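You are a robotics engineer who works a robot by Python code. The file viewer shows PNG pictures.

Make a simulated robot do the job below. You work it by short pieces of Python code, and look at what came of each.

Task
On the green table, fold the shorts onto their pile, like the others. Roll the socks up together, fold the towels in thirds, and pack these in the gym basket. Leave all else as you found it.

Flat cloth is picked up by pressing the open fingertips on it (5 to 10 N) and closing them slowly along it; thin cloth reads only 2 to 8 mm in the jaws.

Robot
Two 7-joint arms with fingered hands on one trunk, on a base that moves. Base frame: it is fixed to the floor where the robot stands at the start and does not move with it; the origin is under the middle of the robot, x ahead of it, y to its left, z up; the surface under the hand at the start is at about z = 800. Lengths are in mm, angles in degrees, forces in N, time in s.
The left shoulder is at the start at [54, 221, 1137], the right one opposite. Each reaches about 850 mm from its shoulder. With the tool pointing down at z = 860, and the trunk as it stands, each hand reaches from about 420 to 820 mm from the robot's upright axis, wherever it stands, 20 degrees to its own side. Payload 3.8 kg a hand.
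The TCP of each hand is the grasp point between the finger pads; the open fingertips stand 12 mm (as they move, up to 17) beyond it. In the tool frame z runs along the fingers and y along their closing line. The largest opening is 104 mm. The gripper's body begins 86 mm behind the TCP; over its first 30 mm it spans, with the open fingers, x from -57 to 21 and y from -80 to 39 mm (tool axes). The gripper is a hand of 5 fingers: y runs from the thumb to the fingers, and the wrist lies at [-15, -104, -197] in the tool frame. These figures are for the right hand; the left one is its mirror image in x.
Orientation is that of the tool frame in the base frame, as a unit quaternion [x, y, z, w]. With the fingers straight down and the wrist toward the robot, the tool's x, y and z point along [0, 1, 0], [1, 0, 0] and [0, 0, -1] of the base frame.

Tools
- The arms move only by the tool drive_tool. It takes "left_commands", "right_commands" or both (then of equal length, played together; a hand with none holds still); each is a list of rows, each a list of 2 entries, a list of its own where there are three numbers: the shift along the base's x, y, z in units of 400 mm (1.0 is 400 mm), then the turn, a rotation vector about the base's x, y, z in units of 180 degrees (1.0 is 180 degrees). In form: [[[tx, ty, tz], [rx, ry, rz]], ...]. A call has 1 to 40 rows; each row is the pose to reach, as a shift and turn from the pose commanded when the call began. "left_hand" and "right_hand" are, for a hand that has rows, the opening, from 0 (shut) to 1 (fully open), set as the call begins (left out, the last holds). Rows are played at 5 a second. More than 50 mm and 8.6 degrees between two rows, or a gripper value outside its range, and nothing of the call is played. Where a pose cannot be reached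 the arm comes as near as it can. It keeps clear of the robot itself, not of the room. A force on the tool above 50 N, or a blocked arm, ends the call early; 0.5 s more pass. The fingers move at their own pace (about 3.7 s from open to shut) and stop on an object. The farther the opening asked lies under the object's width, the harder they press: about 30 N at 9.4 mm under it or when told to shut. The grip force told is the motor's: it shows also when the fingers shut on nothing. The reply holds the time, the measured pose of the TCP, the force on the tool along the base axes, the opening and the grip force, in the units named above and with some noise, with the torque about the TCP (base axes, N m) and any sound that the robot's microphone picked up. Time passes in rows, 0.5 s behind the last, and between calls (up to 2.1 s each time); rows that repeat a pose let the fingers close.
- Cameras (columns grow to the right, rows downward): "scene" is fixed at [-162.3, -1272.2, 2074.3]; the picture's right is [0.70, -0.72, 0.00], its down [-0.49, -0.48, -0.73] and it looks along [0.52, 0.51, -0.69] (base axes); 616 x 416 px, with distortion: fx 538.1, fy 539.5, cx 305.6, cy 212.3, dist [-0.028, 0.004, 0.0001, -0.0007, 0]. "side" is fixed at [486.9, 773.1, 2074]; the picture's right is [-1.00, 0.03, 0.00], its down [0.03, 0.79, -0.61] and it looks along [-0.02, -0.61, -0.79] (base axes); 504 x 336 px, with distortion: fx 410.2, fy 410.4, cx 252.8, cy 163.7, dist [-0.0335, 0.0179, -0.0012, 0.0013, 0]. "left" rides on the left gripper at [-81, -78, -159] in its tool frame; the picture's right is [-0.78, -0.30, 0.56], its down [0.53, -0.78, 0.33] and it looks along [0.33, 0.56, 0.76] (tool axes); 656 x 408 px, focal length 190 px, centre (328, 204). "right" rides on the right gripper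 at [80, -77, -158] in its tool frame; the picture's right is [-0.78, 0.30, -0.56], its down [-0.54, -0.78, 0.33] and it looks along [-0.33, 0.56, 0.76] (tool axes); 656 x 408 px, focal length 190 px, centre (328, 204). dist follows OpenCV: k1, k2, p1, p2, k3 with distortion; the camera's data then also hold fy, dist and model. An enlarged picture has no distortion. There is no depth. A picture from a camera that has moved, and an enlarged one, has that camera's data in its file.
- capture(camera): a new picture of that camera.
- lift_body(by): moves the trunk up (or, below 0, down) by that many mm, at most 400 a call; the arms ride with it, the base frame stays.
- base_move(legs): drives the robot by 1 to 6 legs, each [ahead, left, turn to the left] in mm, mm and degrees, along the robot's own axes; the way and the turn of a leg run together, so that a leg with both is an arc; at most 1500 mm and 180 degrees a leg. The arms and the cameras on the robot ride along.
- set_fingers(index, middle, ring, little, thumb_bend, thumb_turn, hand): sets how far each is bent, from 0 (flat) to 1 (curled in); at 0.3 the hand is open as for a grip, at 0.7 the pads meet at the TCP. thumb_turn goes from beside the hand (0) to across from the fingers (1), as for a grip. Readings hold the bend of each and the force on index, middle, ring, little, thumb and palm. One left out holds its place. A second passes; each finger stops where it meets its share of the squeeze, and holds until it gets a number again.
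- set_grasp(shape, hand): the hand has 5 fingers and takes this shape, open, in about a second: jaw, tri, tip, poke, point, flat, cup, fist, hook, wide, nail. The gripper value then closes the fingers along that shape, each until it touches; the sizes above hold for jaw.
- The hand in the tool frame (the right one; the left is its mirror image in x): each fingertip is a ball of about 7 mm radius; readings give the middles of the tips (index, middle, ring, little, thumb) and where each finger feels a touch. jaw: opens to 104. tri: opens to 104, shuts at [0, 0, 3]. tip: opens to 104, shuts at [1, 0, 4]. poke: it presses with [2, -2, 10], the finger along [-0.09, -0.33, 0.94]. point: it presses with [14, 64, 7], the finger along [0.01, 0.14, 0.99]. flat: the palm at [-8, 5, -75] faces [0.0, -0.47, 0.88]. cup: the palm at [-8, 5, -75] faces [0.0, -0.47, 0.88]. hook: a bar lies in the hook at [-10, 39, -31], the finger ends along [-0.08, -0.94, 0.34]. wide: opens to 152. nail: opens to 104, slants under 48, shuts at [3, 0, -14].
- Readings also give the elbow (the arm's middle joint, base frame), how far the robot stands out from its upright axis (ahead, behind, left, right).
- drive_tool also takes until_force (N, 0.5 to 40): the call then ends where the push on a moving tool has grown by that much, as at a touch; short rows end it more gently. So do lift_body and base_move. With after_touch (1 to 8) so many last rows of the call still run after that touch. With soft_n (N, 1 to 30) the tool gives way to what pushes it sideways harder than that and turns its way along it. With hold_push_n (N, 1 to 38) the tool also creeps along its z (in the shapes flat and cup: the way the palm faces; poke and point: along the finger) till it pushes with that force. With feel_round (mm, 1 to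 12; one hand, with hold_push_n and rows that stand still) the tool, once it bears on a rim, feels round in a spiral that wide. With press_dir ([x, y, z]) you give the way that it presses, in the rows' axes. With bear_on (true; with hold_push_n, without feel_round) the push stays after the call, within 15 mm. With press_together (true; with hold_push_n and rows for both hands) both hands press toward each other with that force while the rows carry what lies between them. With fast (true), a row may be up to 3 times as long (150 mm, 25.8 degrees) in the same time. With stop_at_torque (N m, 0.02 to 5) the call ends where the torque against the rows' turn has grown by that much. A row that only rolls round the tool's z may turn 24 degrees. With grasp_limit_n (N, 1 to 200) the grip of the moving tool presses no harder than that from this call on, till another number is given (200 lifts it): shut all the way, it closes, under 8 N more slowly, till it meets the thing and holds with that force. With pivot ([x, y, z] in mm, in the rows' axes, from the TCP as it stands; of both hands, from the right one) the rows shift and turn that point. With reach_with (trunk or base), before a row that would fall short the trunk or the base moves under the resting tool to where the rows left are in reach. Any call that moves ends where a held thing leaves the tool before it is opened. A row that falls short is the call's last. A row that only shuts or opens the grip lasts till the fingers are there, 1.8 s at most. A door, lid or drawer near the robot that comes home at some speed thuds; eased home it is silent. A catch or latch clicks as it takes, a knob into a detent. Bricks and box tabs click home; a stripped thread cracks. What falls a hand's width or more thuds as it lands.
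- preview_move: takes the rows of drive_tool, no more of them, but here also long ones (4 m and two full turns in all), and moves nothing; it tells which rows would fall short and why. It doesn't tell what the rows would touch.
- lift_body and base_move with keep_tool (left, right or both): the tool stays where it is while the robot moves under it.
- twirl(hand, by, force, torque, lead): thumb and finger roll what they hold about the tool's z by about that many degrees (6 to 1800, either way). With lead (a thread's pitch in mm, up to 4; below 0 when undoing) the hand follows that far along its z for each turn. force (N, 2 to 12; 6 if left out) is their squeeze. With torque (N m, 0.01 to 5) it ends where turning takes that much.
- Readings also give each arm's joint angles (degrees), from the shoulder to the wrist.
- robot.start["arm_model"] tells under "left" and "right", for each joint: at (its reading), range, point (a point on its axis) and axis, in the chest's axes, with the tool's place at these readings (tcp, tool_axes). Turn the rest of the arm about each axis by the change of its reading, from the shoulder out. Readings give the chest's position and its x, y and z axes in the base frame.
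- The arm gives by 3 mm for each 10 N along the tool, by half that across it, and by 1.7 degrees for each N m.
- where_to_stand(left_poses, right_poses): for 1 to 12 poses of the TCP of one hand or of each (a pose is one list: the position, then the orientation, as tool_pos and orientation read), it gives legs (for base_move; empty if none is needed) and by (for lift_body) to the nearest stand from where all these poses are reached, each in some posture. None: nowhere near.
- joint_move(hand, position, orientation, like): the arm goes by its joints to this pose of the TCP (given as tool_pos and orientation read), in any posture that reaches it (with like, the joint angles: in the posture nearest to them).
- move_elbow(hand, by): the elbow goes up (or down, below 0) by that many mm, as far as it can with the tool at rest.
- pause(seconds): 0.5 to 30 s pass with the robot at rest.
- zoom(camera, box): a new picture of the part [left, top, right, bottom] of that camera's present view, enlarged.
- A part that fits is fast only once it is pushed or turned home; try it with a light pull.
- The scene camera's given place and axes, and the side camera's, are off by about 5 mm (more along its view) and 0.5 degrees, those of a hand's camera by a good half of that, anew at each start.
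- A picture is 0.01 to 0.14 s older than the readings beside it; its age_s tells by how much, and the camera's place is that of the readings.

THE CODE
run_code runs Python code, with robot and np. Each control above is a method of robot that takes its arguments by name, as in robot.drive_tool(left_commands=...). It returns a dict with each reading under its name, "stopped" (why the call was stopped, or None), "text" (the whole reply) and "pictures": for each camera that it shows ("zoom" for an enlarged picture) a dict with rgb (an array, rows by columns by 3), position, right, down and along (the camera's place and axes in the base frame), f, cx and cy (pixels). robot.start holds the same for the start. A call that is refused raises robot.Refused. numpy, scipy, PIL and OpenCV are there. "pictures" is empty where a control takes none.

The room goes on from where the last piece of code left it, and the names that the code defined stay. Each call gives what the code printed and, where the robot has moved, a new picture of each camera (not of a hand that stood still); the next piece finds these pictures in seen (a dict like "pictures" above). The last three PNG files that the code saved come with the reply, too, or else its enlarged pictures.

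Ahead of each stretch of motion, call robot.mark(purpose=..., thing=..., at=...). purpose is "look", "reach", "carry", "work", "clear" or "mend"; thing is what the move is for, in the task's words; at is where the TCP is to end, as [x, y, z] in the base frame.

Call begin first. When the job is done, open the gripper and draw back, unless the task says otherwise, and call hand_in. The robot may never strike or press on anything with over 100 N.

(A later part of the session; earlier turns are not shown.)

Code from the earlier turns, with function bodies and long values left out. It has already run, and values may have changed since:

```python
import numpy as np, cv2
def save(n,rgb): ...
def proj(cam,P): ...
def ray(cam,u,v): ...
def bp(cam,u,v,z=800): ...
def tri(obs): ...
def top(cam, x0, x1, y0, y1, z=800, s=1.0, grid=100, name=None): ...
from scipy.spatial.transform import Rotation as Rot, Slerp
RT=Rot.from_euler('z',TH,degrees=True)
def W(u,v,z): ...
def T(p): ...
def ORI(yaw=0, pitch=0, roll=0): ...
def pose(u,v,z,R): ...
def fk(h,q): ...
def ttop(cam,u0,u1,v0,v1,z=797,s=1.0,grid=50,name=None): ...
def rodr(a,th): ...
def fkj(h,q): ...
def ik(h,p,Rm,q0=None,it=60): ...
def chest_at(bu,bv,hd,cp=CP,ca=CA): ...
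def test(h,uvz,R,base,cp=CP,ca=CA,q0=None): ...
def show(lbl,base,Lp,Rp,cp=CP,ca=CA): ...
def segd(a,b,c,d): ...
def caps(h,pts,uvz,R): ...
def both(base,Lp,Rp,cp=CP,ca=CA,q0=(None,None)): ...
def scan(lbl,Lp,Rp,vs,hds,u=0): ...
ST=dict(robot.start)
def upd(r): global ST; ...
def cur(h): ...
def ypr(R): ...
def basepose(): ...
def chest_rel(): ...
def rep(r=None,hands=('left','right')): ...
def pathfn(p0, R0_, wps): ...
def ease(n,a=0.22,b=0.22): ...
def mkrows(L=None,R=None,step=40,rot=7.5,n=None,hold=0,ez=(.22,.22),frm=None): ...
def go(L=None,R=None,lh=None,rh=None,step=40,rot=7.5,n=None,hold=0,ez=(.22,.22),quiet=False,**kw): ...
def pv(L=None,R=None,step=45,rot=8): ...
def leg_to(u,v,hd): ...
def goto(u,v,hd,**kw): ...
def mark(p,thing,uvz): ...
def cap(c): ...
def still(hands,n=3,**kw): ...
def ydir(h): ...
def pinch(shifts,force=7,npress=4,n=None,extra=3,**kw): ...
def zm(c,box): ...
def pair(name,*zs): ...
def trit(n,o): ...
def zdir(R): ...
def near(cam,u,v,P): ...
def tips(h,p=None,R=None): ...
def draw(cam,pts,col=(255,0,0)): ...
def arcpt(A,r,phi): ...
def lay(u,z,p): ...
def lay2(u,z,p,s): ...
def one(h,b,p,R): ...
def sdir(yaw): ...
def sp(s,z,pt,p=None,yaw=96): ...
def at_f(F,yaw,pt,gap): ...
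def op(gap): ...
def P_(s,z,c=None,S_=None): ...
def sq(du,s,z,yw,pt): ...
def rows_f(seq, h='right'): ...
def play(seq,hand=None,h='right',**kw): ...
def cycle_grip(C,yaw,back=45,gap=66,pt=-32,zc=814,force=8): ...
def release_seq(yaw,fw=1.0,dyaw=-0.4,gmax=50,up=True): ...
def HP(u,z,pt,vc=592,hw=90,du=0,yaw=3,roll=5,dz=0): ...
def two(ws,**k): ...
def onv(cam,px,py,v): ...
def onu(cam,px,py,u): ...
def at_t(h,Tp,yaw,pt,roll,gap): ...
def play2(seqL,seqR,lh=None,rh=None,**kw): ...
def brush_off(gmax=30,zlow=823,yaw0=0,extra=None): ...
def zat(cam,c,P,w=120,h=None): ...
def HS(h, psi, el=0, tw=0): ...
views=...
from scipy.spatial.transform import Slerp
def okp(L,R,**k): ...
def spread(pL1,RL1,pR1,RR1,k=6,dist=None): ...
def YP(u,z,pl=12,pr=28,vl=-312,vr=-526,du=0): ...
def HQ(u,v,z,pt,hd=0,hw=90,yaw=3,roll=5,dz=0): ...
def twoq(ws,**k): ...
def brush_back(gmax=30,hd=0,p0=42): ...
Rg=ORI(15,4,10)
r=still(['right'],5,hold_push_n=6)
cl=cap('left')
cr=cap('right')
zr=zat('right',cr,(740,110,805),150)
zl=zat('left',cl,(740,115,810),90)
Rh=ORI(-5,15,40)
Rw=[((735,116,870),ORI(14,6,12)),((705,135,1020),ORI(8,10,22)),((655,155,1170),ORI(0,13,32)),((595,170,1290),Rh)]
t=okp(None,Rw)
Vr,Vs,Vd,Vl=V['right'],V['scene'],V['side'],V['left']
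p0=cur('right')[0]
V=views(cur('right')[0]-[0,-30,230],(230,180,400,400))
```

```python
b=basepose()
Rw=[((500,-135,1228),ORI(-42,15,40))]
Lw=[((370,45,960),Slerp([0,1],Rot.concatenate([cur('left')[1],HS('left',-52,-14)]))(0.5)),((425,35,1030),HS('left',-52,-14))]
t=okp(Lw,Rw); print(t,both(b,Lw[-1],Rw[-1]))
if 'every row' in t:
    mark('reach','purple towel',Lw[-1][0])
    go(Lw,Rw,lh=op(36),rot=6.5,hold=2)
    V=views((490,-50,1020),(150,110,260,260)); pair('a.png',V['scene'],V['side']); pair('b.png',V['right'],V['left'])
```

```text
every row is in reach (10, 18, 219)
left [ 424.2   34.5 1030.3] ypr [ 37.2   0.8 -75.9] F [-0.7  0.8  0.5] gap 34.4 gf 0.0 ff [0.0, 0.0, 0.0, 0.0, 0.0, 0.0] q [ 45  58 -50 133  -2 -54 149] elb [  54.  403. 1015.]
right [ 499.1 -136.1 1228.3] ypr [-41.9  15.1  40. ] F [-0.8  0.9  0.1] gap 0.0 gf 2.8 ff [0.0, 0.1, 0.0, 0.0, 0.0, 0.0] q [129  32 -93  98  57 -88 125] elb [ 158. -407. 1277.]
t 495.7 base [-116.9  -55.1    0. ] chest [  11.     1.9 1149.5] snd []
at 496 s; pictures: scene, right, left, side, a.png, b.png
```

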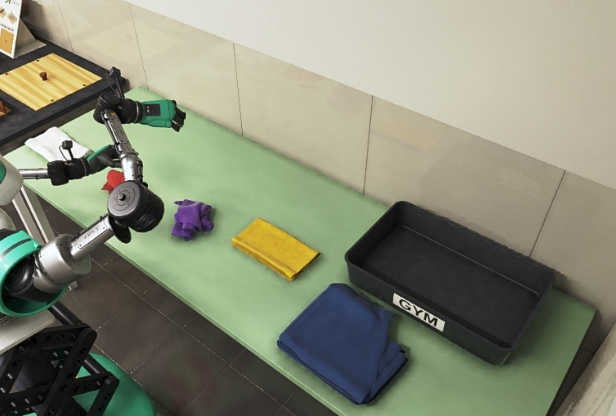

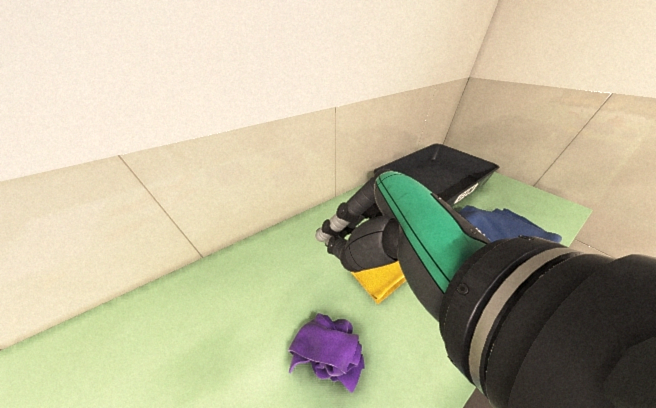

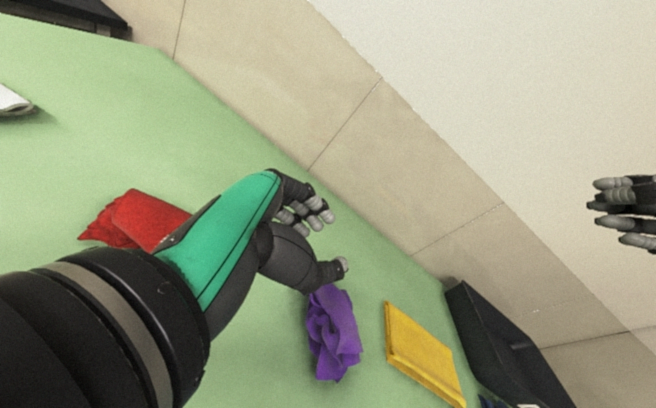

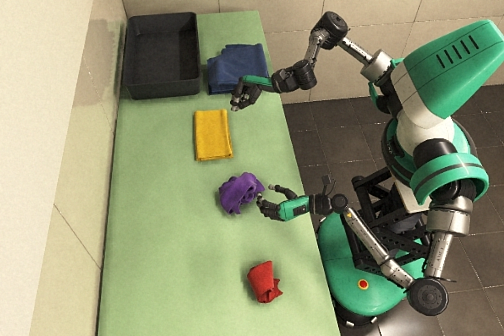

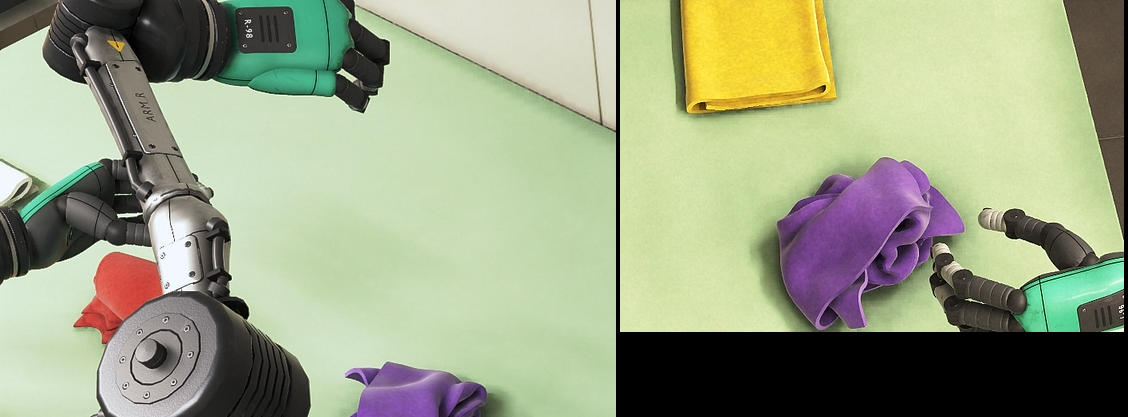

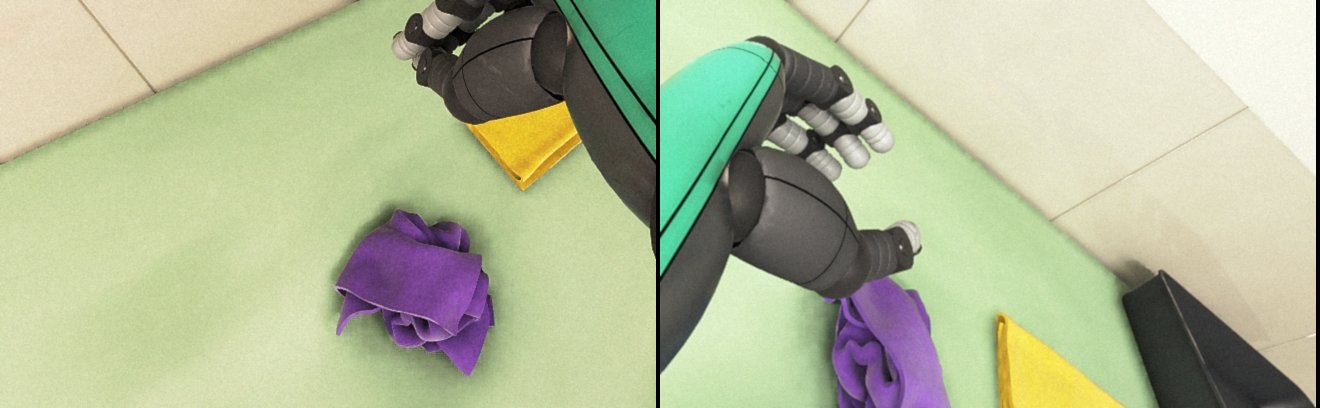

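```python
print(ST['right_fingertips'],ST['right_bend'],ST['right_gripper_force']); print(ST['text'][-300:])
zd=zm('side',[208,165,276,222]); zs=zm('scene',[162,192,224,247]); zr=zm('right',[275,300,385,400]); zl=zm('left',[285,275,385,395])
pair('a.png',zd,zs); pair('b.png',zr,zl)
t1=ttop(zd,380,580,-190,10,810,2.4,grid=50); t2=ttop(zr,380,580,-190,10,810,2.4,grid=50); pair('c.png',t1,t2)
```

```text
[[8.3, -1.2, 2.8], [-11.9, 5.6, 4.9], [-28.6, 4.0, 0.0], [-43.4, 5.4, -11.8], [-3.3, -2.5, -0.1]] [0.71, 0.7, 0.71, 0.71, 0.74, 1.0] 2.8
n about the tool's z of: [80.0, -80.0]
trunk travel left (down, up): [-223.0, 234.0]
robot x, y, heading: [-111.2, -65.9, 5.4]
stands out: [630.0, 370.0, 530.0, 420.0]
chest position: [-100.4, -63.0, 1149.5]
chest axes: [[0.9853, 0.0911, -0.1443], [-0.092, 0.9958, -0.0001], [0.1437, 0.0134, 0.9895]]
at 496 s; pictures: a.png, b.png, c.png
```

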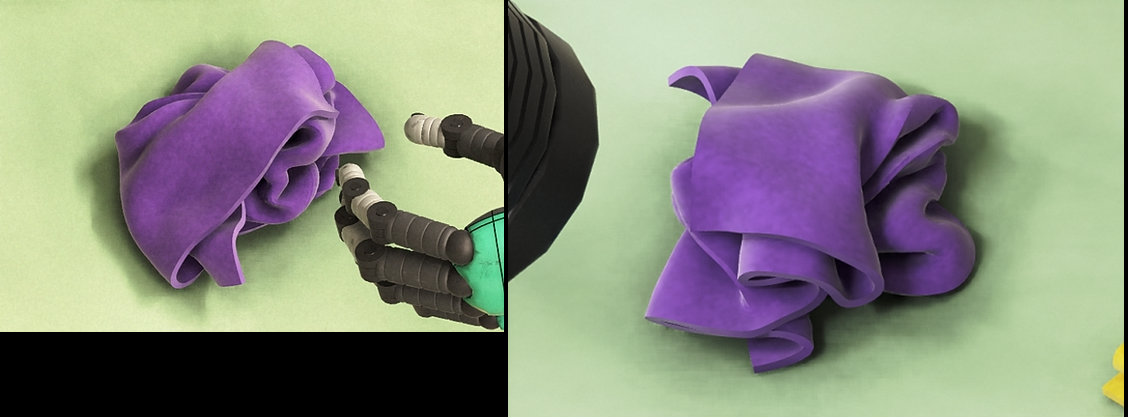

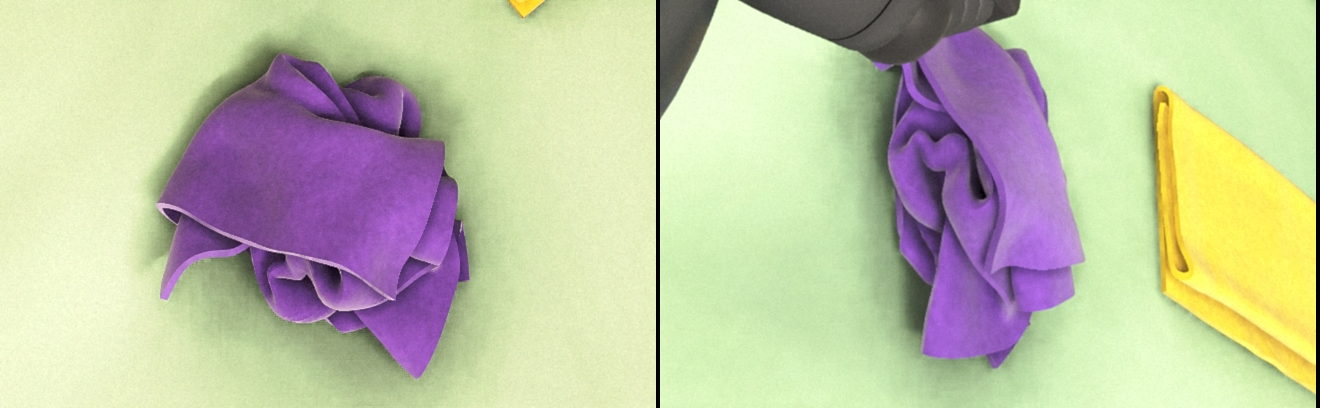

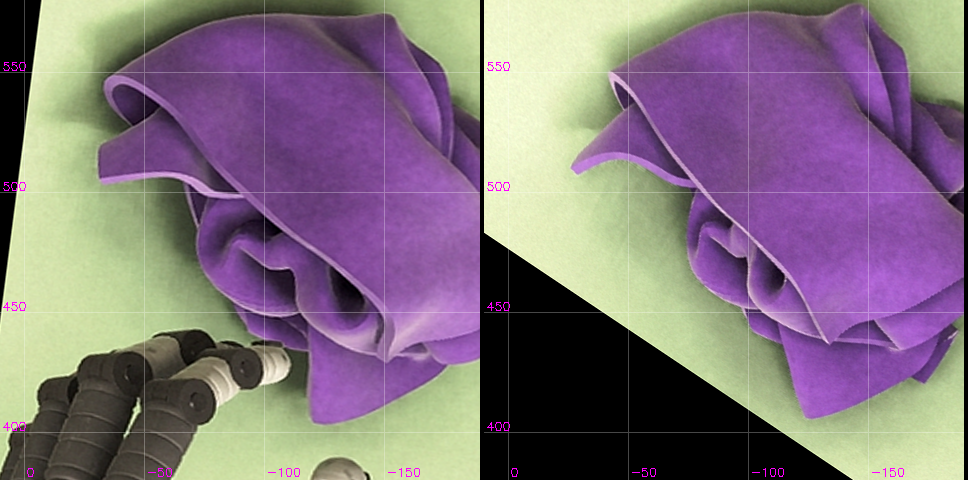

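```python
zd2=zm('side',[225,185,255,220]); zs2=zm('scene',[168,195,198,222]); zr2=zm('right',[280,335,320,385]); pair('a.png',zd2,zs2); 
zd3=zm('side',[238,168,268,196]); zs3=zm('scene',[170,215,210,245]); zr3=zm('right',[335,345,372,398]);  zl3=zm('left',[310,335,365,390]); pair('b.png',zd3,zs3); pair('c.png',zr2,zr3)
Q={}
for n,o in dict(Cl=[(zd,243,284),(zs,669-508,80),(zr,166,298)],fold=[(zd,175,286),(zs,755-508,54),(zr,158,206)],Ct=[(zd,333,117),(zs,690-508,230),(zr,394,300),(zl,992-660,274)],
   fr=[(zs,885-508,290),(zr,445,142),(zl,1085-660,262)],Cn=[(zd,384,149),(zs,646-508,318),(zr,418,377),(zl,923-660,355)],mid=[(zd,243,205),(zr,250,246)]).items(): Q[n]=trit(n,o)
```

```text
Cl [505.  -28.9 812.8] [array([-0.4,  0.6]), array([ 4.4, -3.1]), array([1.5, 5.4])]
fold [546.7 -39.8 804.5] [array([-1.4, -2.1]), array([ 6.1, -1.3]), array([-1.9,  8.4])]
Ct [ 432.4 -132.5  835.1] [array([ 4.7, -3.4]), array([ 5.8, -1.6]), array([5.1, 3.3]), array([ -6.2, -11.8])]
fr [ 471.3 -207.9  819.1] [array([ 2.5, -7.2]), array([11.1,  2.4]), array([-7.5, -7.1])]
Cn [ 402.2 -127.1  799.7] [array([ 0.7, -2.1]), array([1.9, 0.9]), array([5.7, 6.7]), array([ -2.2, -12.7])]
mid [499.  -79.1 824.1] [array([-0.1, -0.1]), array([ 0.1, -0.3])]
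at 496 s; pictures: a.png, b.png, c.png
```

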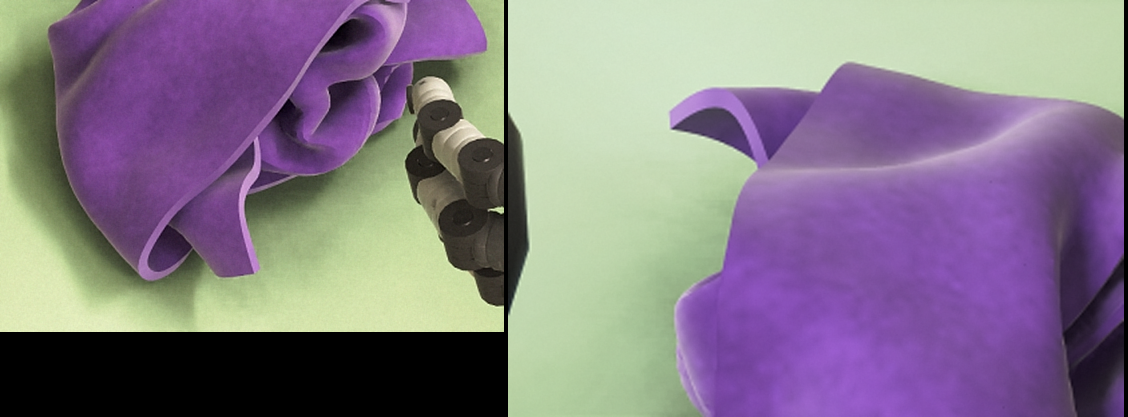

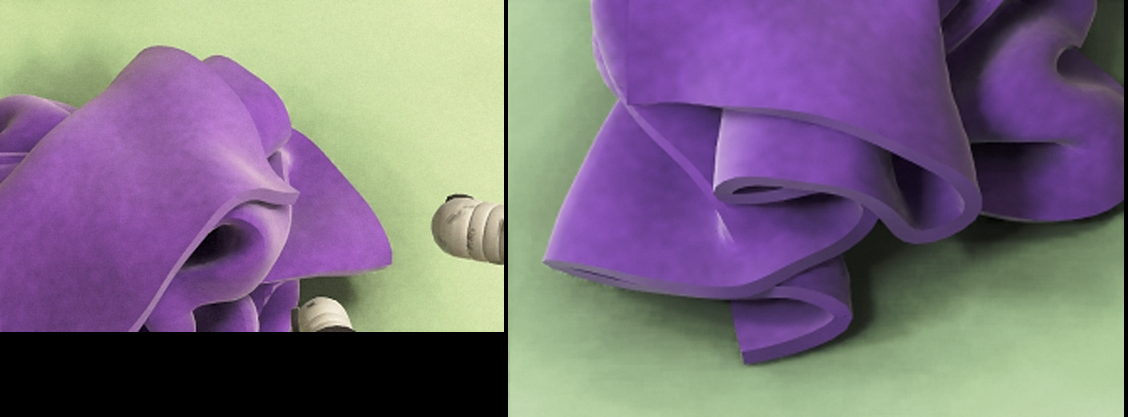

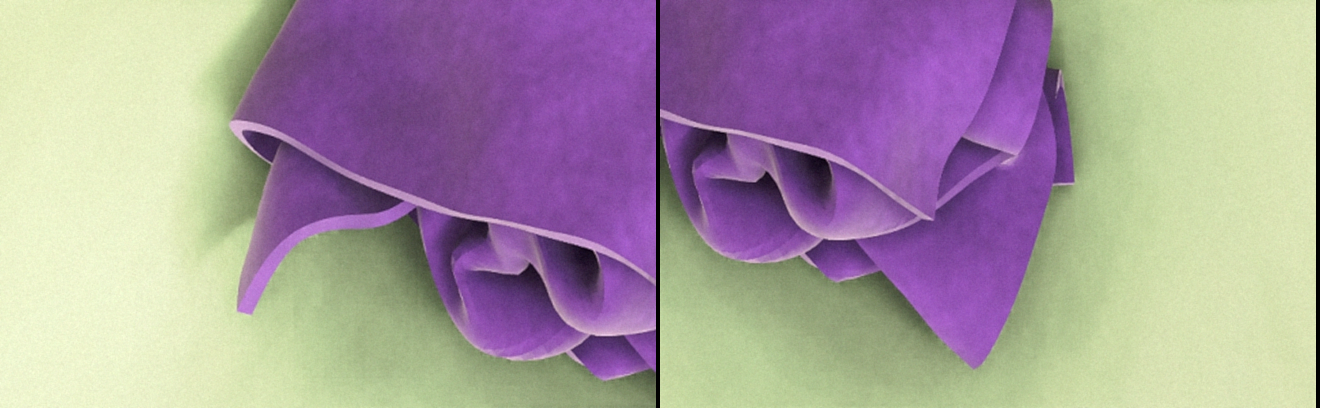

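```python
def curve3(ca,pa,cb,pb):
    pb=np.array(pb,float); S=np.vstack([np.linspace(a,c,30) for a,c in zip(pb,pb[1:])]); out=[]
    for p in pa:
        d1=ray(ca,*p); best=None
        for s in S:
            d2=ray(cb,*s); n=np.cross(d1,d2); e=abs((cb['position']-ca['position'])@n)/np.linalg.norm(n)
            if best is None or e<best[0]: best=(e,s)
        out.append(T(tri([(ca,*p),(cb,*best[1])]))); print(p,out[-1],round(best[0],1))
    return out
print('short'); curve3(zd3,[(298,193),(245,190),(205,222),(165,283),(135,328)],zr3,[(272,218),(230,188),(175,155),(100,133),(0,110)])
print('long'); curve3(zs3,[(120,103),(215,104),(300,118),(390,145),(455,178)],zr3,[(272,218),(280,175),(310,125),(335,60),(352,0)])
trit('tip',[(zd3,298,193),(zr3,272,218)]); trit('tip',[(zd3,298,193),(zs3,120,103)]); trit('tip',[(zs3,120,103),(zr3,272,218)])
trit('pleat',[(zs3,208,190),(zr3,358,158)])
```

```text
short
(298, 193) [ 433.7 -130.6  840.1] 2.6
(245, 190) [ 450.4 -119.8  859.6] 0.2
(205, 222) [ 463.7 -110.5  858.3] 0.1
(165, 283) [ 477.3 -100.4  842.7] 0.0
(135, 328) [487.8 -91.2 833.9] 0.2
long
(120, 103) [ 433.4 -130.6  833. ] 4.4
(215, 104) [ 444.1 -149.1  834.8] 0.1
(300, 118) [ 453.  -169.1  835.8] 0.0
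(390, 145) [ 463.5 -184.6  827.4] 3.2
(455, 178) [ 470.  -190.   811.5] 13.4
tip [ 433.7 -130.6  840.1] [array([-4.4, -0.8]), array([1.8, 5.3])]
tip [ 431.  -132.6  835.7] [array([3.3, 1.1]), array([ 4.2, -2.6])]
tip [ 433.4 -130.6  833. ] [array([ 8.6, -3.7]), array([1.6, 9.9])]
pleat [ 431.2 -160.8  824.4] [array([ 5.2, -2.5]), array([1.2, 5.6])]
at 496 s; pictures: none, as the robot has not moved
```

```python
A0=at_t('right',(422,-127,835),-20,18,4,32); A1=at_t('right',(431,-130.5,835),-20,18,4,0)
Lw=[((400,75,1040),HS('left',-58,-14))]
Rw=[((470,-140,1040),ORI(-30,17,20)),(A0[0]+[0,0,45],A0[1])]
t=okp(Lw,Rw); print(t,both(b,Lw[-1],A0),A0[0],A1[0])
if 'every row' in t:
    mark('mend','purple towel',A0[0])
    go(Lw,Rw,rh=op(33),step=38)
    V=views((440,-135,840),(70,60,150,150)); pair('a.png',V['scene'],V['side']); pair('b.png',V['right'],V['left'])
    print(tips('right'))
```

```text
every row is in reach (6, 24, 72) [ 441.4 -134.8  844.9] [ 436.3 -132.8  840. ]
left [ 399.9   74.7 1040.1] ypr [ 32.5  -0.2 -76.1] F [-0.4  0.9  0.2] gap 34.4 gf 0.0 ff [0.0, 0.1, 0.1, 0.1, 0.1, 0.1] q [ 40  74 -45 137   2 -39 154] elb [   5.  444. 1072.]
right [ 441.2 -134.9  890.2] ypr [-20.2  18.    4. ] F [-0.5  0.8  0.1] gap 33.6 gf 0.1 ff [0.0, 0.1, 0.0, 0.0, 0.0, 0.1] q [ 110   28 -119  111   36  -81  120] elb [ 199. -390. 1184.]
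t 498.2 base [-116.9  -55.1    0. ] chest [  10.8    2.2 1150.4] snd []
[[ 465.6 -137.9  894.2]
 [ 459.8 -153.4  893.5]
 [ 453.1 -169.4  895.4]
 [ 446.6 -181.5  906.8]
 [ 421.  -126.5  879.9]]
at 498 s; pictures: scene, right, left, side, a.png, b.png
```

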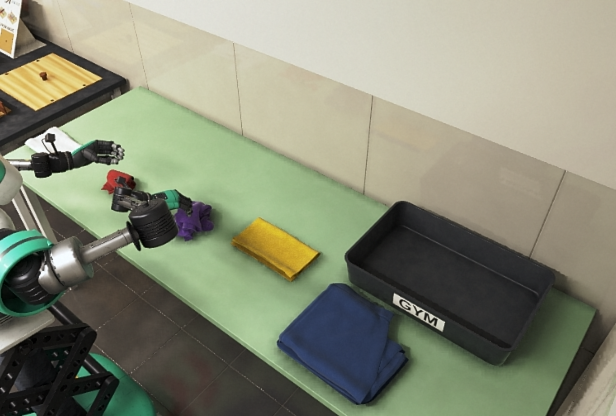

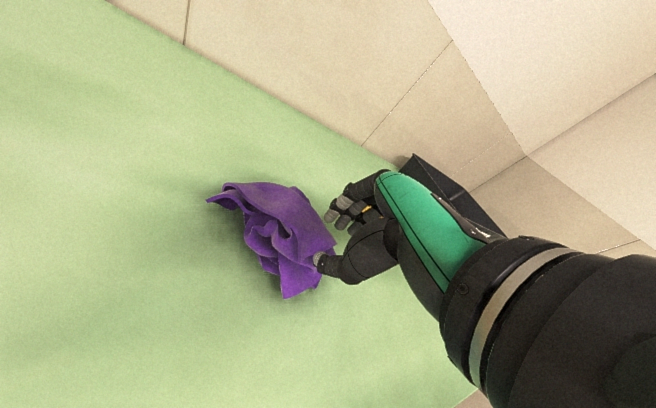

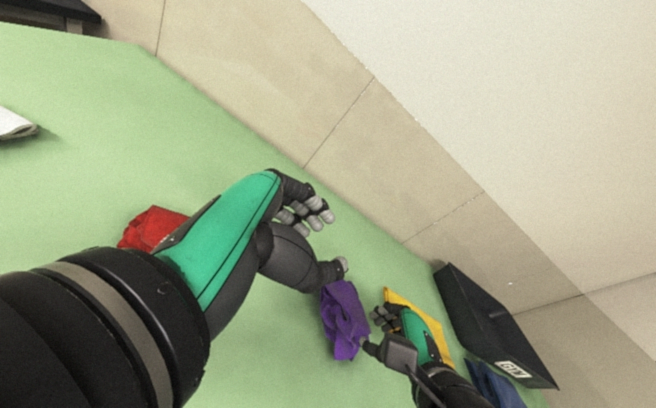

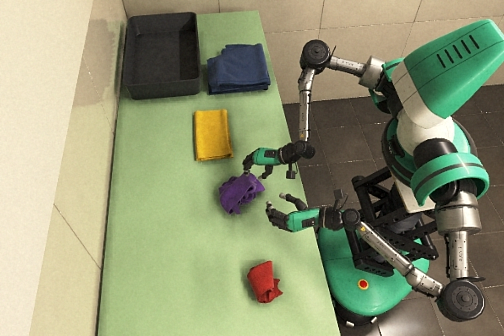

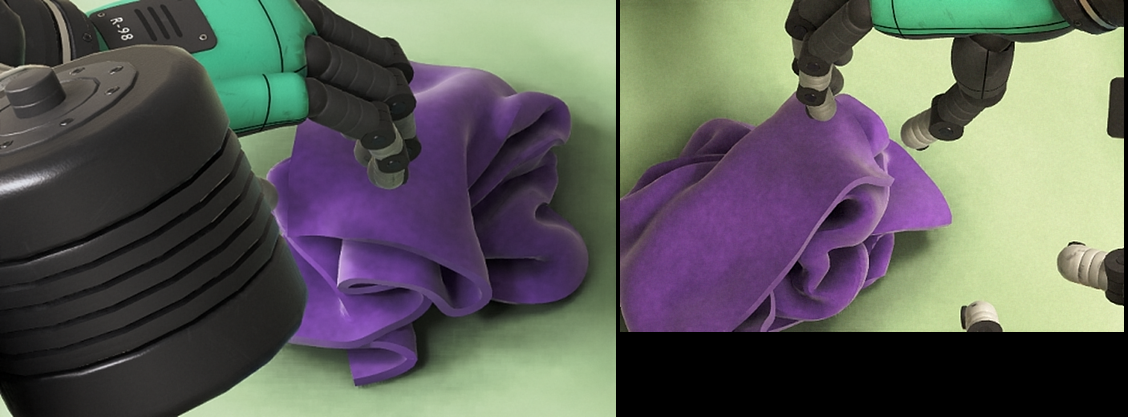

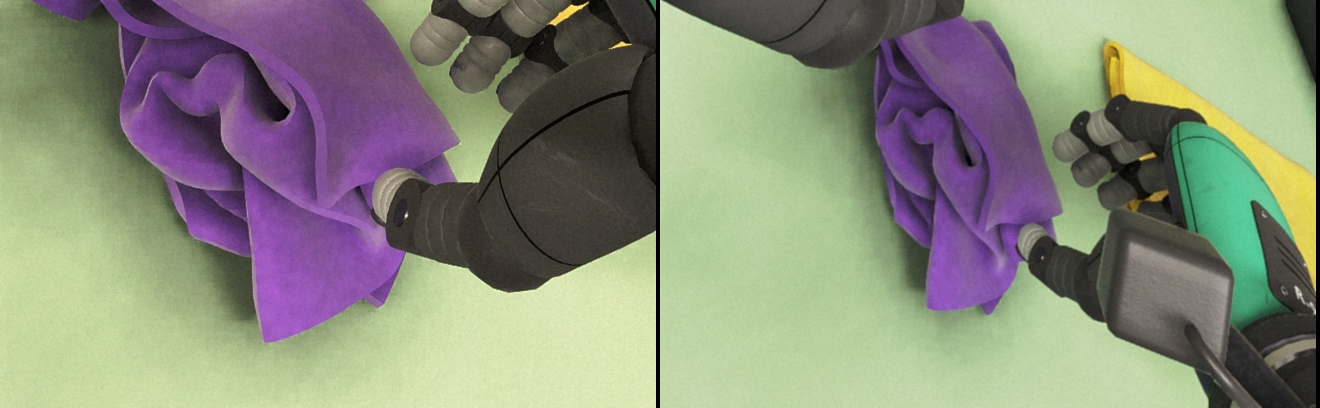

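```python
Vr,Vs,Vd,Vl=V['right'],V['scene'],V['side'],V['left']
trit('tip',[(Vd,273,183),(Vr,322,207)]); trit('tip',[(Vd,273,183),(Vr,322,207),(Vl,323,232)])
print('short'); curve3(Vr,[(320,170),(318,130),(295,85),(250,45)],Vd,[(273,183),(240,180),(215,197),(195,230),(170,275)])
print('long'); curve3(Vr,[(350,187),(380,172)],zs3,[(120,103),(215,104),(300,118),(390,145),(455,178)])
print('under'); curve3(Vr,[(290,190),(340,215),(375,240)],Vd,[(240,245),(258,220),(268,190),(267,150)])
print([np.round(proj(Vd,W(*t))) for t in tips('right')],[np.round(proj(Vr,W(*t))) for t in tips('right')])
```

```text
tip [ 434.  -124.1  849.8] [array([-1.4, -4.9]), array([-8.2,  2.6])]
tip [ 432.4 -130.2  841.2] [array([-0.1, -5.2]), array([-3.2, 20.7]), array([ -0.6, -13.9])]
short
(320, 170) [ 449.3 -129.4  844.9] 1.6
(318, 130) [ 451.  -117.6  863.9] 3.7
(295, 85) [ 452.5 -102.8  882.4] 0.5
(250, 45) [468.3 -94.  875.3] 0.2
long
(350, 187) [ 454.8 -152.8  826.2] 0.1
(380, 172) [ 464.1 -169.   822.8] 0.1
under
(290, 190) [ 437.2 -114.6  854. ] 0.1
(340, 215) [ 434.7 -135.   846.1] 0.2
(375, 240) [ 432.4 -153.5  834.3] 1.9
[array([204., 109.]), array([212.,  83.]), array([221.,  54.]), array([231.,  19.]), array([298., 136.])] [array([418.,  48.]), array([462.,  75.]), array([510.,  99.]), array([570., 105.]), array([381., 210.])]
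at 498 s; pictures: none, as the robot has not moved
```

```python
zt_=zm('right',[295,235,345,285]); zd4=zm('side',[248,168,272,190]); pair('a.png',zt_,zd4)
print(np.round(proj(zt_,W(*tips('right')[4]))),np.round(proj(zd4,W(*tips('right')[4]))), zt_['rgb'].shape)
```

```text
[292. 225.] [256. 157.] (408, 656, 3)
at 498 s; pictures: a.png
```

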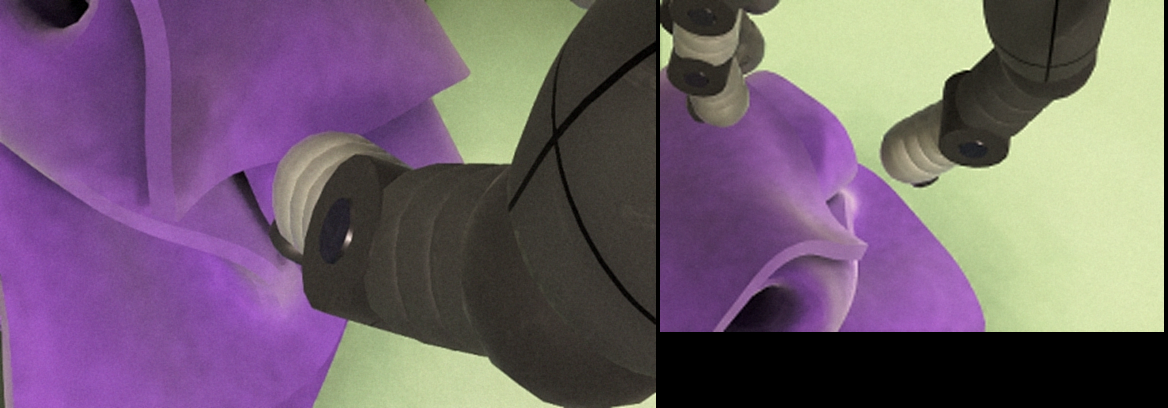

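```python
tipc=trit('tip',[(zt_,137,253),(zd4,213,248)])
def at_F(F,yaw,pt,roll,gap):
    R=ORI(yaw,pt,roll); return (np.array(F,float)-(RT.inv()*R).apply([0,gap/2+7,4]),R)
S=sdir(-18); F0=np.array([tipc[0],tipc[1],0])-33*S
A0=at_F(F0+[0,0,845],-18,24,4,42); Am=at_F(F0+17*S+[0,0,843],-18,34,4,21); A1=at_F(F0+33*S+[0,0,839],-18,44,4,0)
print(F0,A0[0],Am[0],A1[0],both(b,cur('left'),A1))
t=okp(None,[A0,Am,A1]); print(t)
```

```text
tip [ 431.4 -124.7  846.8] [array([-1. ,  0.4]), array([-0.5, -0.7])]
[ 462.7 -134.9    0. ] [ 437.  -126.   837.3] [ 430.8 -124.1  836.5] [ 424.  -122.2  837. ] (6, 36, 121)
every row is in reach
at 498 s; pictures: scene, side
```

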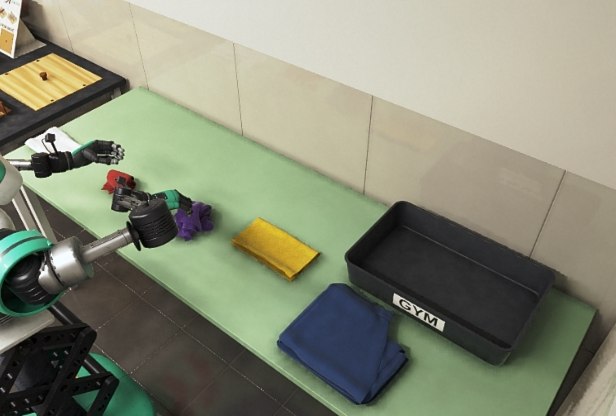

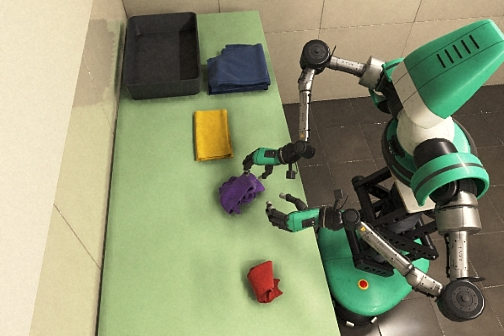

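```python
F0=F0+[0,-2,0]
A0=at_F(F0+[0,0,849],-18,24,5,42); Am=at_F(F0+17*S+[0,0,847],-18,34,5,21); A1=at_F(F0+34*S+[0,0,844],-18,44,5,0)
mark('mend','purple towel',A0[0])
go(None,[A0],rh=op(42),step=14,n=5)
go(None,[Am+(.5,),A1+(1,)],rh=0.,n=8,hold=3,ez=(0,0),grasp_limit_n=12); print(ST['right_fingertips'])
V=views((430,-130,840),(70,50,130,150)); pair('a.png',V['scene'],V['side']); pair('b.png',V['right'],V['left'])
```

```text
right [ 437.1 -127.5  841.4] ypr [-17.7  23.8   5.1] F [-0.3  0.7  0.5] gap 41.2 gf 0.0 ff [0.1, 0.0, 0.1, 0.0, 0.1, 0.0] q [ 104   24 -124  110   23  -83  128] elb [ 209. -373. 1154.]
t 499.5 base [-116.9  -55.1    0. ] chest [  11.3    2.3 1149.9] snd []
right [ 422.5 -124.4  842. ] ypr [-18.2  44.1   5.1] F [-0.3  0.2  0.7] gap 0.0 gf 11.9 ff [0.0, 0.0, 0.0, 0.0, 0.0, 0.0] q [  96   16 -130  108    6 -104  137] elb [ 218. -336. 1115.]
t 502.0 base [-116.9  -55.1    0. ] chest [  11.     2.2 1149.4] snd []
[[7.3, 5.9, 4.5], [-9.7, 2.6, 5.9], [-27.8, -0.6, 1.0], [-42.9, 2.0, -11.8], [1.2, -10.9, 3.9]]
at 503 s; pictures: scene, right, side, a.png, b.png
```

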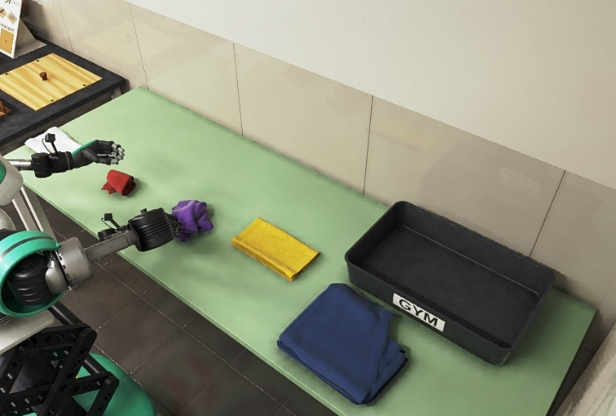

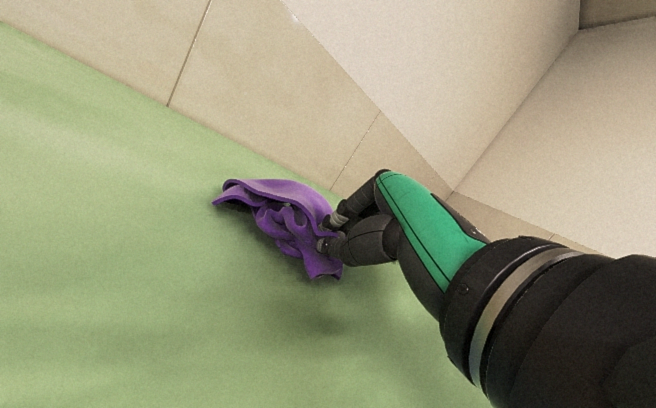

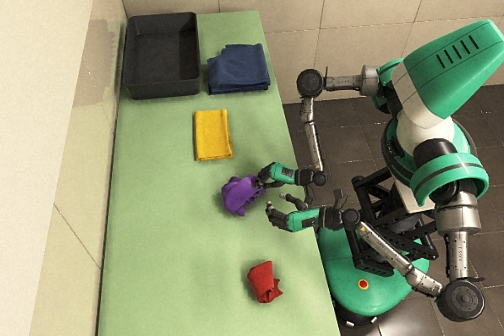

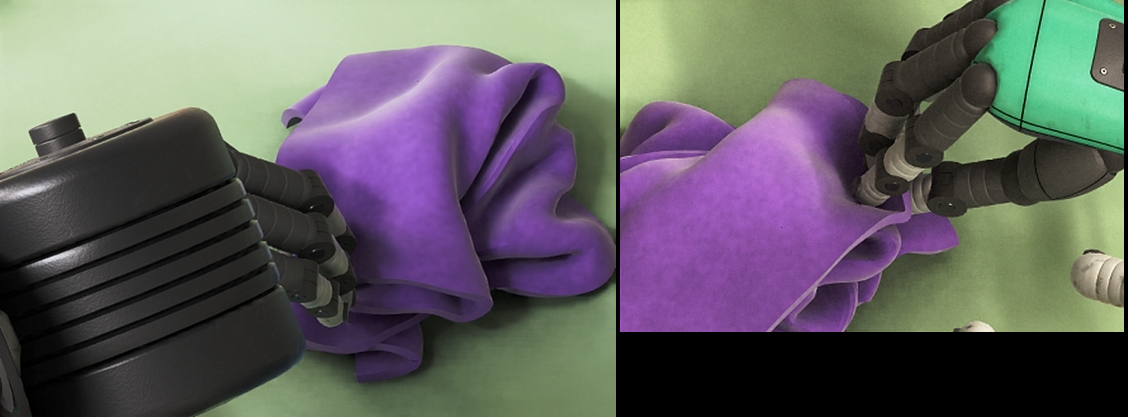

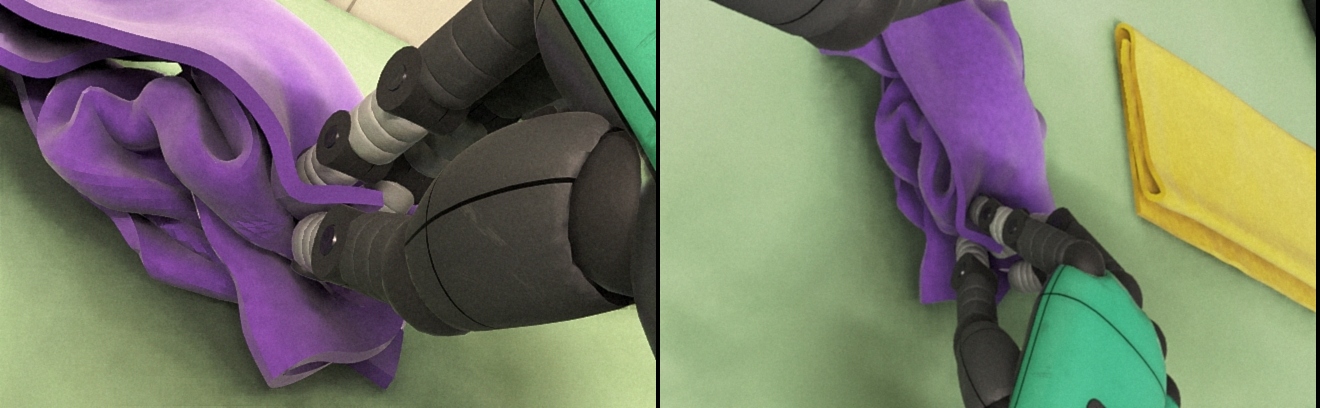

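```python
Rw=[((428,-127,900),ORI(-18,42,6)),((470,-135,1080),ORI(-22,36,10)),((505,-140,1248),ORI(-28,32,14))]
t=okp(None,Rw); print(t,[both(b,cur('left'),w) for w in Rw])
if 'every row' in t:
    mark('mend','purple towel',Rw[-1][0])
    go(None,Rw,step=32,hold=1,ez=(.25,.35)); print(ST['right_fingertips'])
    V=views((500,-110,1040),(200,160,330,330)); pair('a.png',V['scene'],V['side']); pair('b.png',V['right'],V['left'])
```

```text
every row is in reach [(6, 28, 83), (6, 10, 121), (6, 17, 237)]
right [ 505.5 -139.4 1247.6] ypr [-28.   32.   13.8] F [-0.7  0.9 -0.6] gap 0.0 gf 11.8 ff [0.0, 0.0, 0.0, 0.0, 0.0, 0.0] q [130  25 -94  92  49 -93  97] elb [ 168. -374. 1288.]
t 507.9 base [-116.9  -55.1    0. ] chest [  11.2    2.4 1149.2] snd []
[[6.7, 5.4, 5.0], [-9.7, 2.6, 5.9], [-27.8, -0.6, 1.0], [-42.9, 2.0, -11.8], [-0.2, -9.7, 4.0]]
at 509 s; pictures: scene, right, side, a.png, b.png
```

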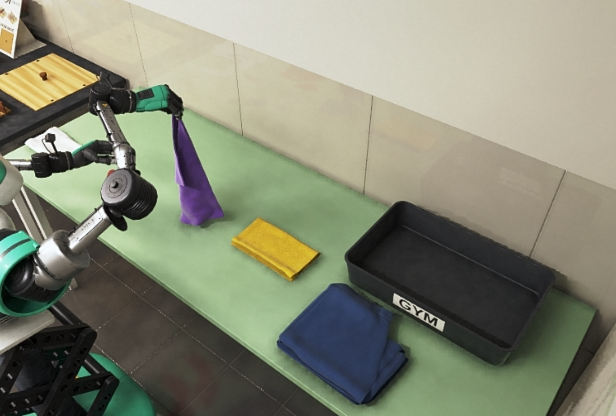

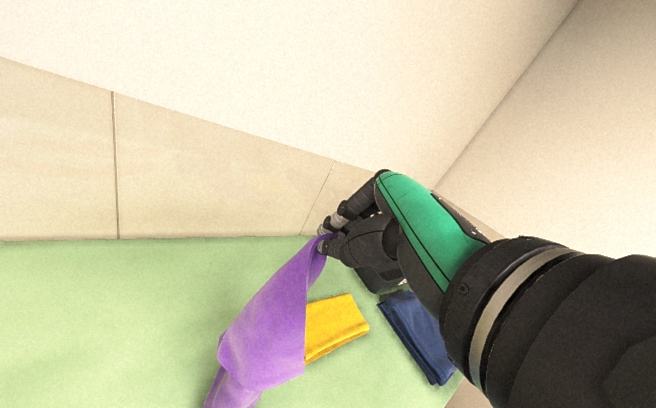

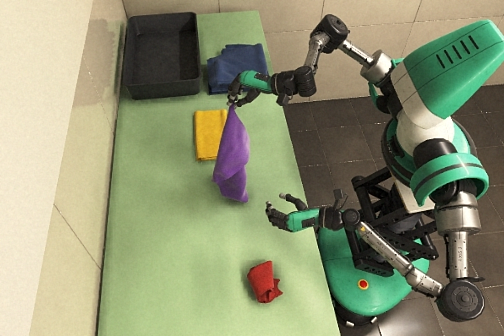

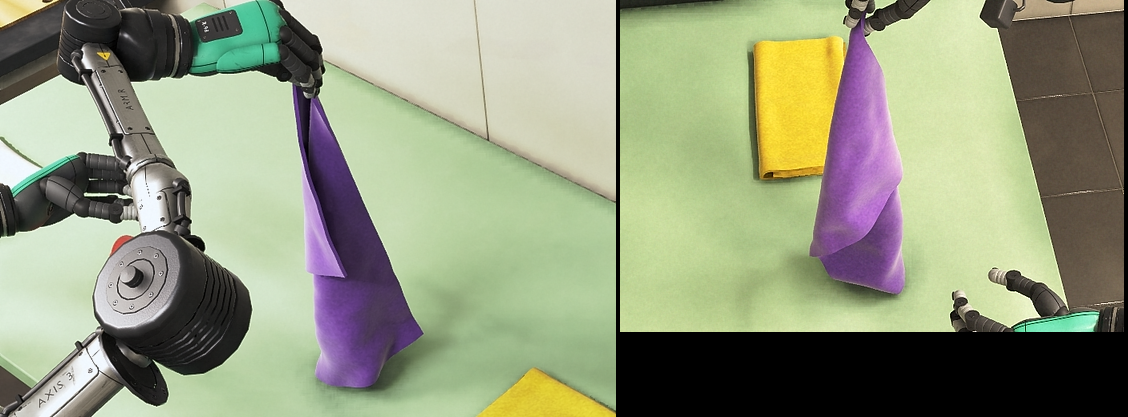

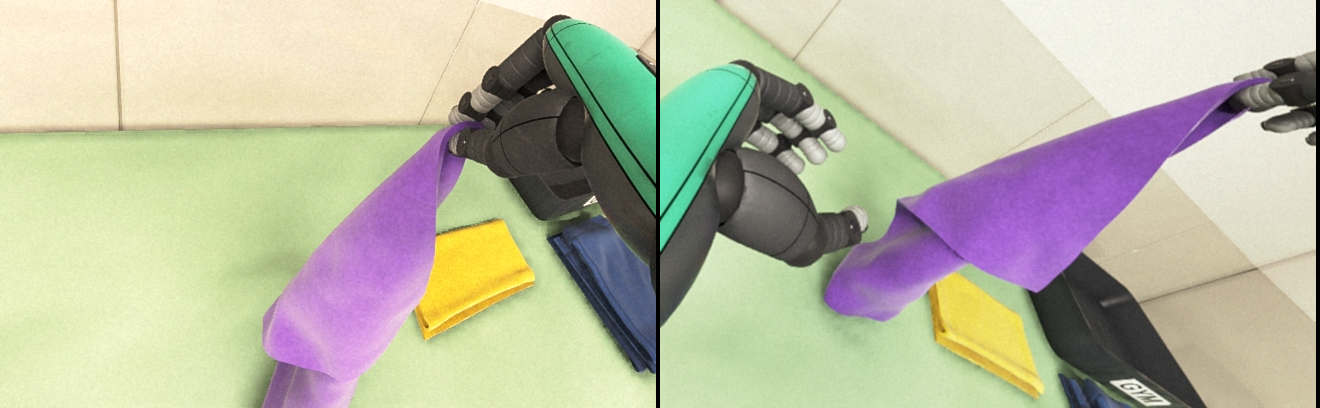

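```python
V=views((480,-140,1010),(100,80,200,200)); pair('a.png',V['scene'],V['side']); pair('b.png',V['right'],V['left'])
```

```text
at 511 s; pictures: a.png, b.png
```

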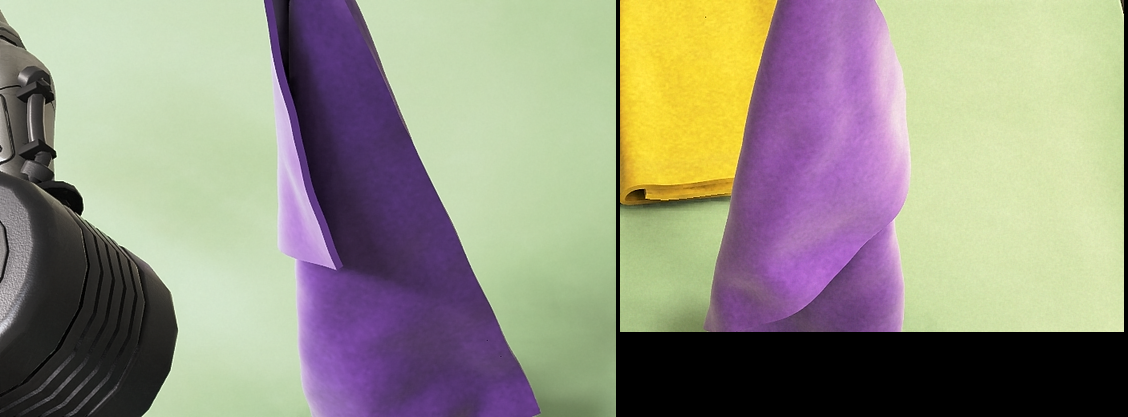

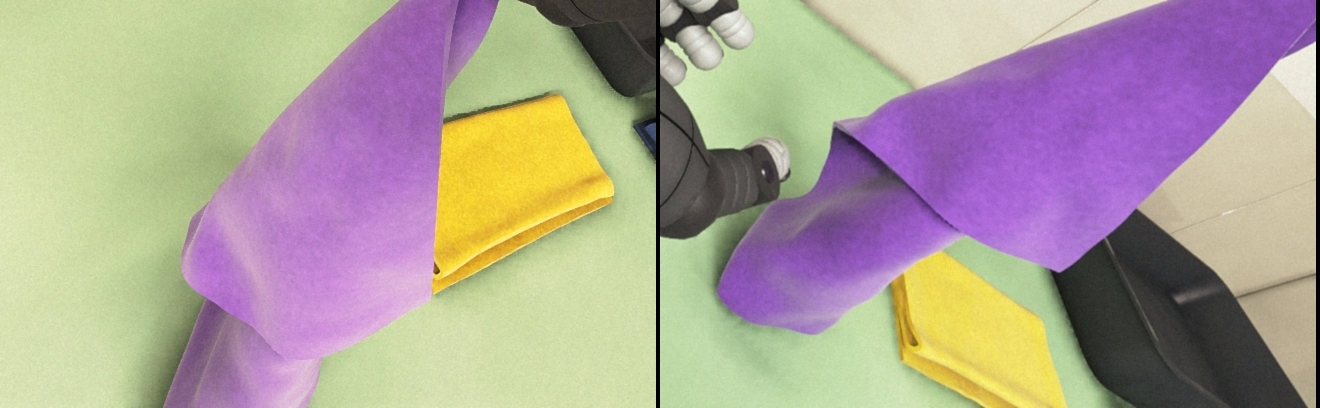

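```python
Vr,Vs,Vd,Vl=V['right'],V['scene'],V['side'],V['left']
c=trit('P3',[(Vs,340,268),(Vr,431,297),(Vl,402,270)]); trit('P3',[(Vs,340,268),(Vl,402,270)])
e=curve3(Vs,[(310,260),(282,249)],Vl,[(402,270),(350,256),(300,232),(240,180),(176,123)])
print('long corner',[onv(Vs,540,412,v) for v in (-200,-230,-260)])
for P,y,p,r in [((430,-110,1270),100,35,10),((420,-120,1270),115,35,10),((420,-120,1270),125,35,0),((400,-130,1270),135,35,0)]:
    Rw=[((480,-135,1290),ORI(30,33,12)),(P,ORI(y,p,r))]; q,e,m,pts=test('right',*Rw[-1],b); print(P,y,okp(None,Rw),np.round(q),round(e),round(m))
```

```text
P3 [ 459.9 -193.1 1015. ] [array([ 5.7, -8.3]), array([2.4, 8.1]), array([-3.4,  2.2])]
P3 [ 457.4 -193.1 1015.3] [array([ 2.2, -6.5]), array([-1.5,  6. ])]
(310, 260) [ 459.  -162.8 1001.6] 4.0
(282, 249) [ 451.1 -150.3 1007.9] 3.7
long corner [array([ 572.2, -200. ,  822.5]), array([ 547.8, -230. ,  858.2]), array([ 523.4, -260. ,  893.9])]
(430, -110, 1270) 100 every row is in reach [ 104.   13.  -32.   38.  117. -103.  -45.] 0 12
(420, -120, 1270) 115 right hand would fall short: row 21, 22, 23 (row 21: the arm is stretched; short by 4.0 mm and 4.0 degrees; no clear posture reaches the last pose from here; it does with [ 111.    6.  -26.   19.  112. -115.  -56.] 22 0
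(420, -120, 1270) 125 right hand would fall short: row 22, 23, 24, 25 (row 22: joint 6 at its end (1 is at the shoulder); short by 4.0 mm and 7.0 degrees; no clear posture reaches the last pos [ 108.    8.  -32.   26.  122. -115.  -64.] 40 0
(400, -130, 1270) 135 right hand would fall short: row 22, 23, 24, 25, 26, 27 (row 22: joint 6 at its end (1 is at the shoulder); short by 3.0 mm and 5.0 degrees; no clear posture reaches the  [ 119.    1.  -32.    2.  119. -115.  -76.] 114 0
at 514 s; pictures: scene, side
```

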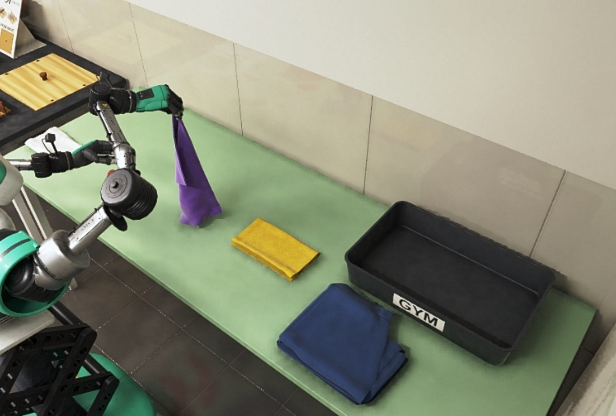

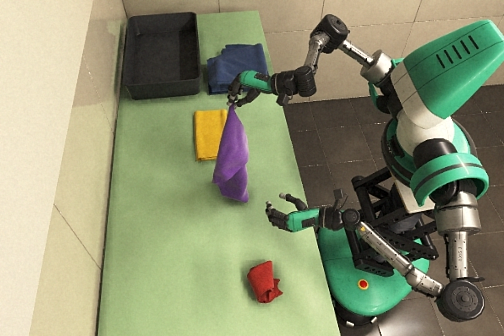

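```python
for yw,pt in ((108,48),(102,45),(98,40)):
    Rw=[((485,-135,1285),ORI(5,35,12)),((440,-115,1285),ORI(60,41,8)),((405,-100,1268),ORI(yw-6,pt,4)),((398,-98,1240),ORI(yw,pt,4))]
    Lw=[((470,70,1035),HS('left',-90,-14)),((515,-10,1030),HS('left',-120,-14))]
    t=okp(Lw,Rw,rot=7); print(yw,pt,t,both(b,Lw[-1],Rw[-1]),np.round(test('right',*Rw[-1],b)[0]),np.round(test('left',*Lw[-1],b)[0]),one('left',b,(462,-100,1020),HS('left',-122,-14)))
    if 'every row' in t: break
if 'every row' in t:
    mark('reach','purple towel',Lw[-1][0])
    go(Lw,Rw,rot=7,hold=2); print(ST['right_fingertips'])
    V=views((450,-100,1020),(150,110,300,260)); pair('a.png',V['scene'],V['side']); pair('b.png',V['right'],V['left'])
```

```text
108 48 every row is in reach (34, 18, 202) [ 86.  15. -21.  59. 122. -97. -46.] [ 68.  14. -19.  47. 100. -81.   7.] (35, 969)
left [ 515.   -10.6 1030. ] ypr [-28.9  -1.3 -76. ] F [-0.4  2.5 -0.2] gap 34.8 gf 0.1 ff [0.1, 0.1, 0.0, 0.1, 0.0, 0.0] q [ 105   23 -130   45   29   66  155] elb [ 211.  260. 1161.]
right [ 397.8  -98.1 1240.4] ypr [108.1  48.3   3.8] F [-0.1 -0.1 -0.3] gap 0.0 gf 11.6 ff [0.0, 0.0, 0.1, 0.1, 0.0, 0.0] q [ 91  25 -42  59 142 -90 -54] elb [ 206. -379. 1131.]
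t 522.1 base [-116.9  -55.1    0. ] chest [  11.1    1.9 1150.2] snd []
[[6.5, 5.8, 5.4], [-9.9, 0.3, 4.2], [-27.8, -0.6, 1.0], [-42.9, 2.0, -11.8], [3.5, -11.3, 4.7]]
at 523 s; pictures: scene, right, left, side, a.png, b.png
```

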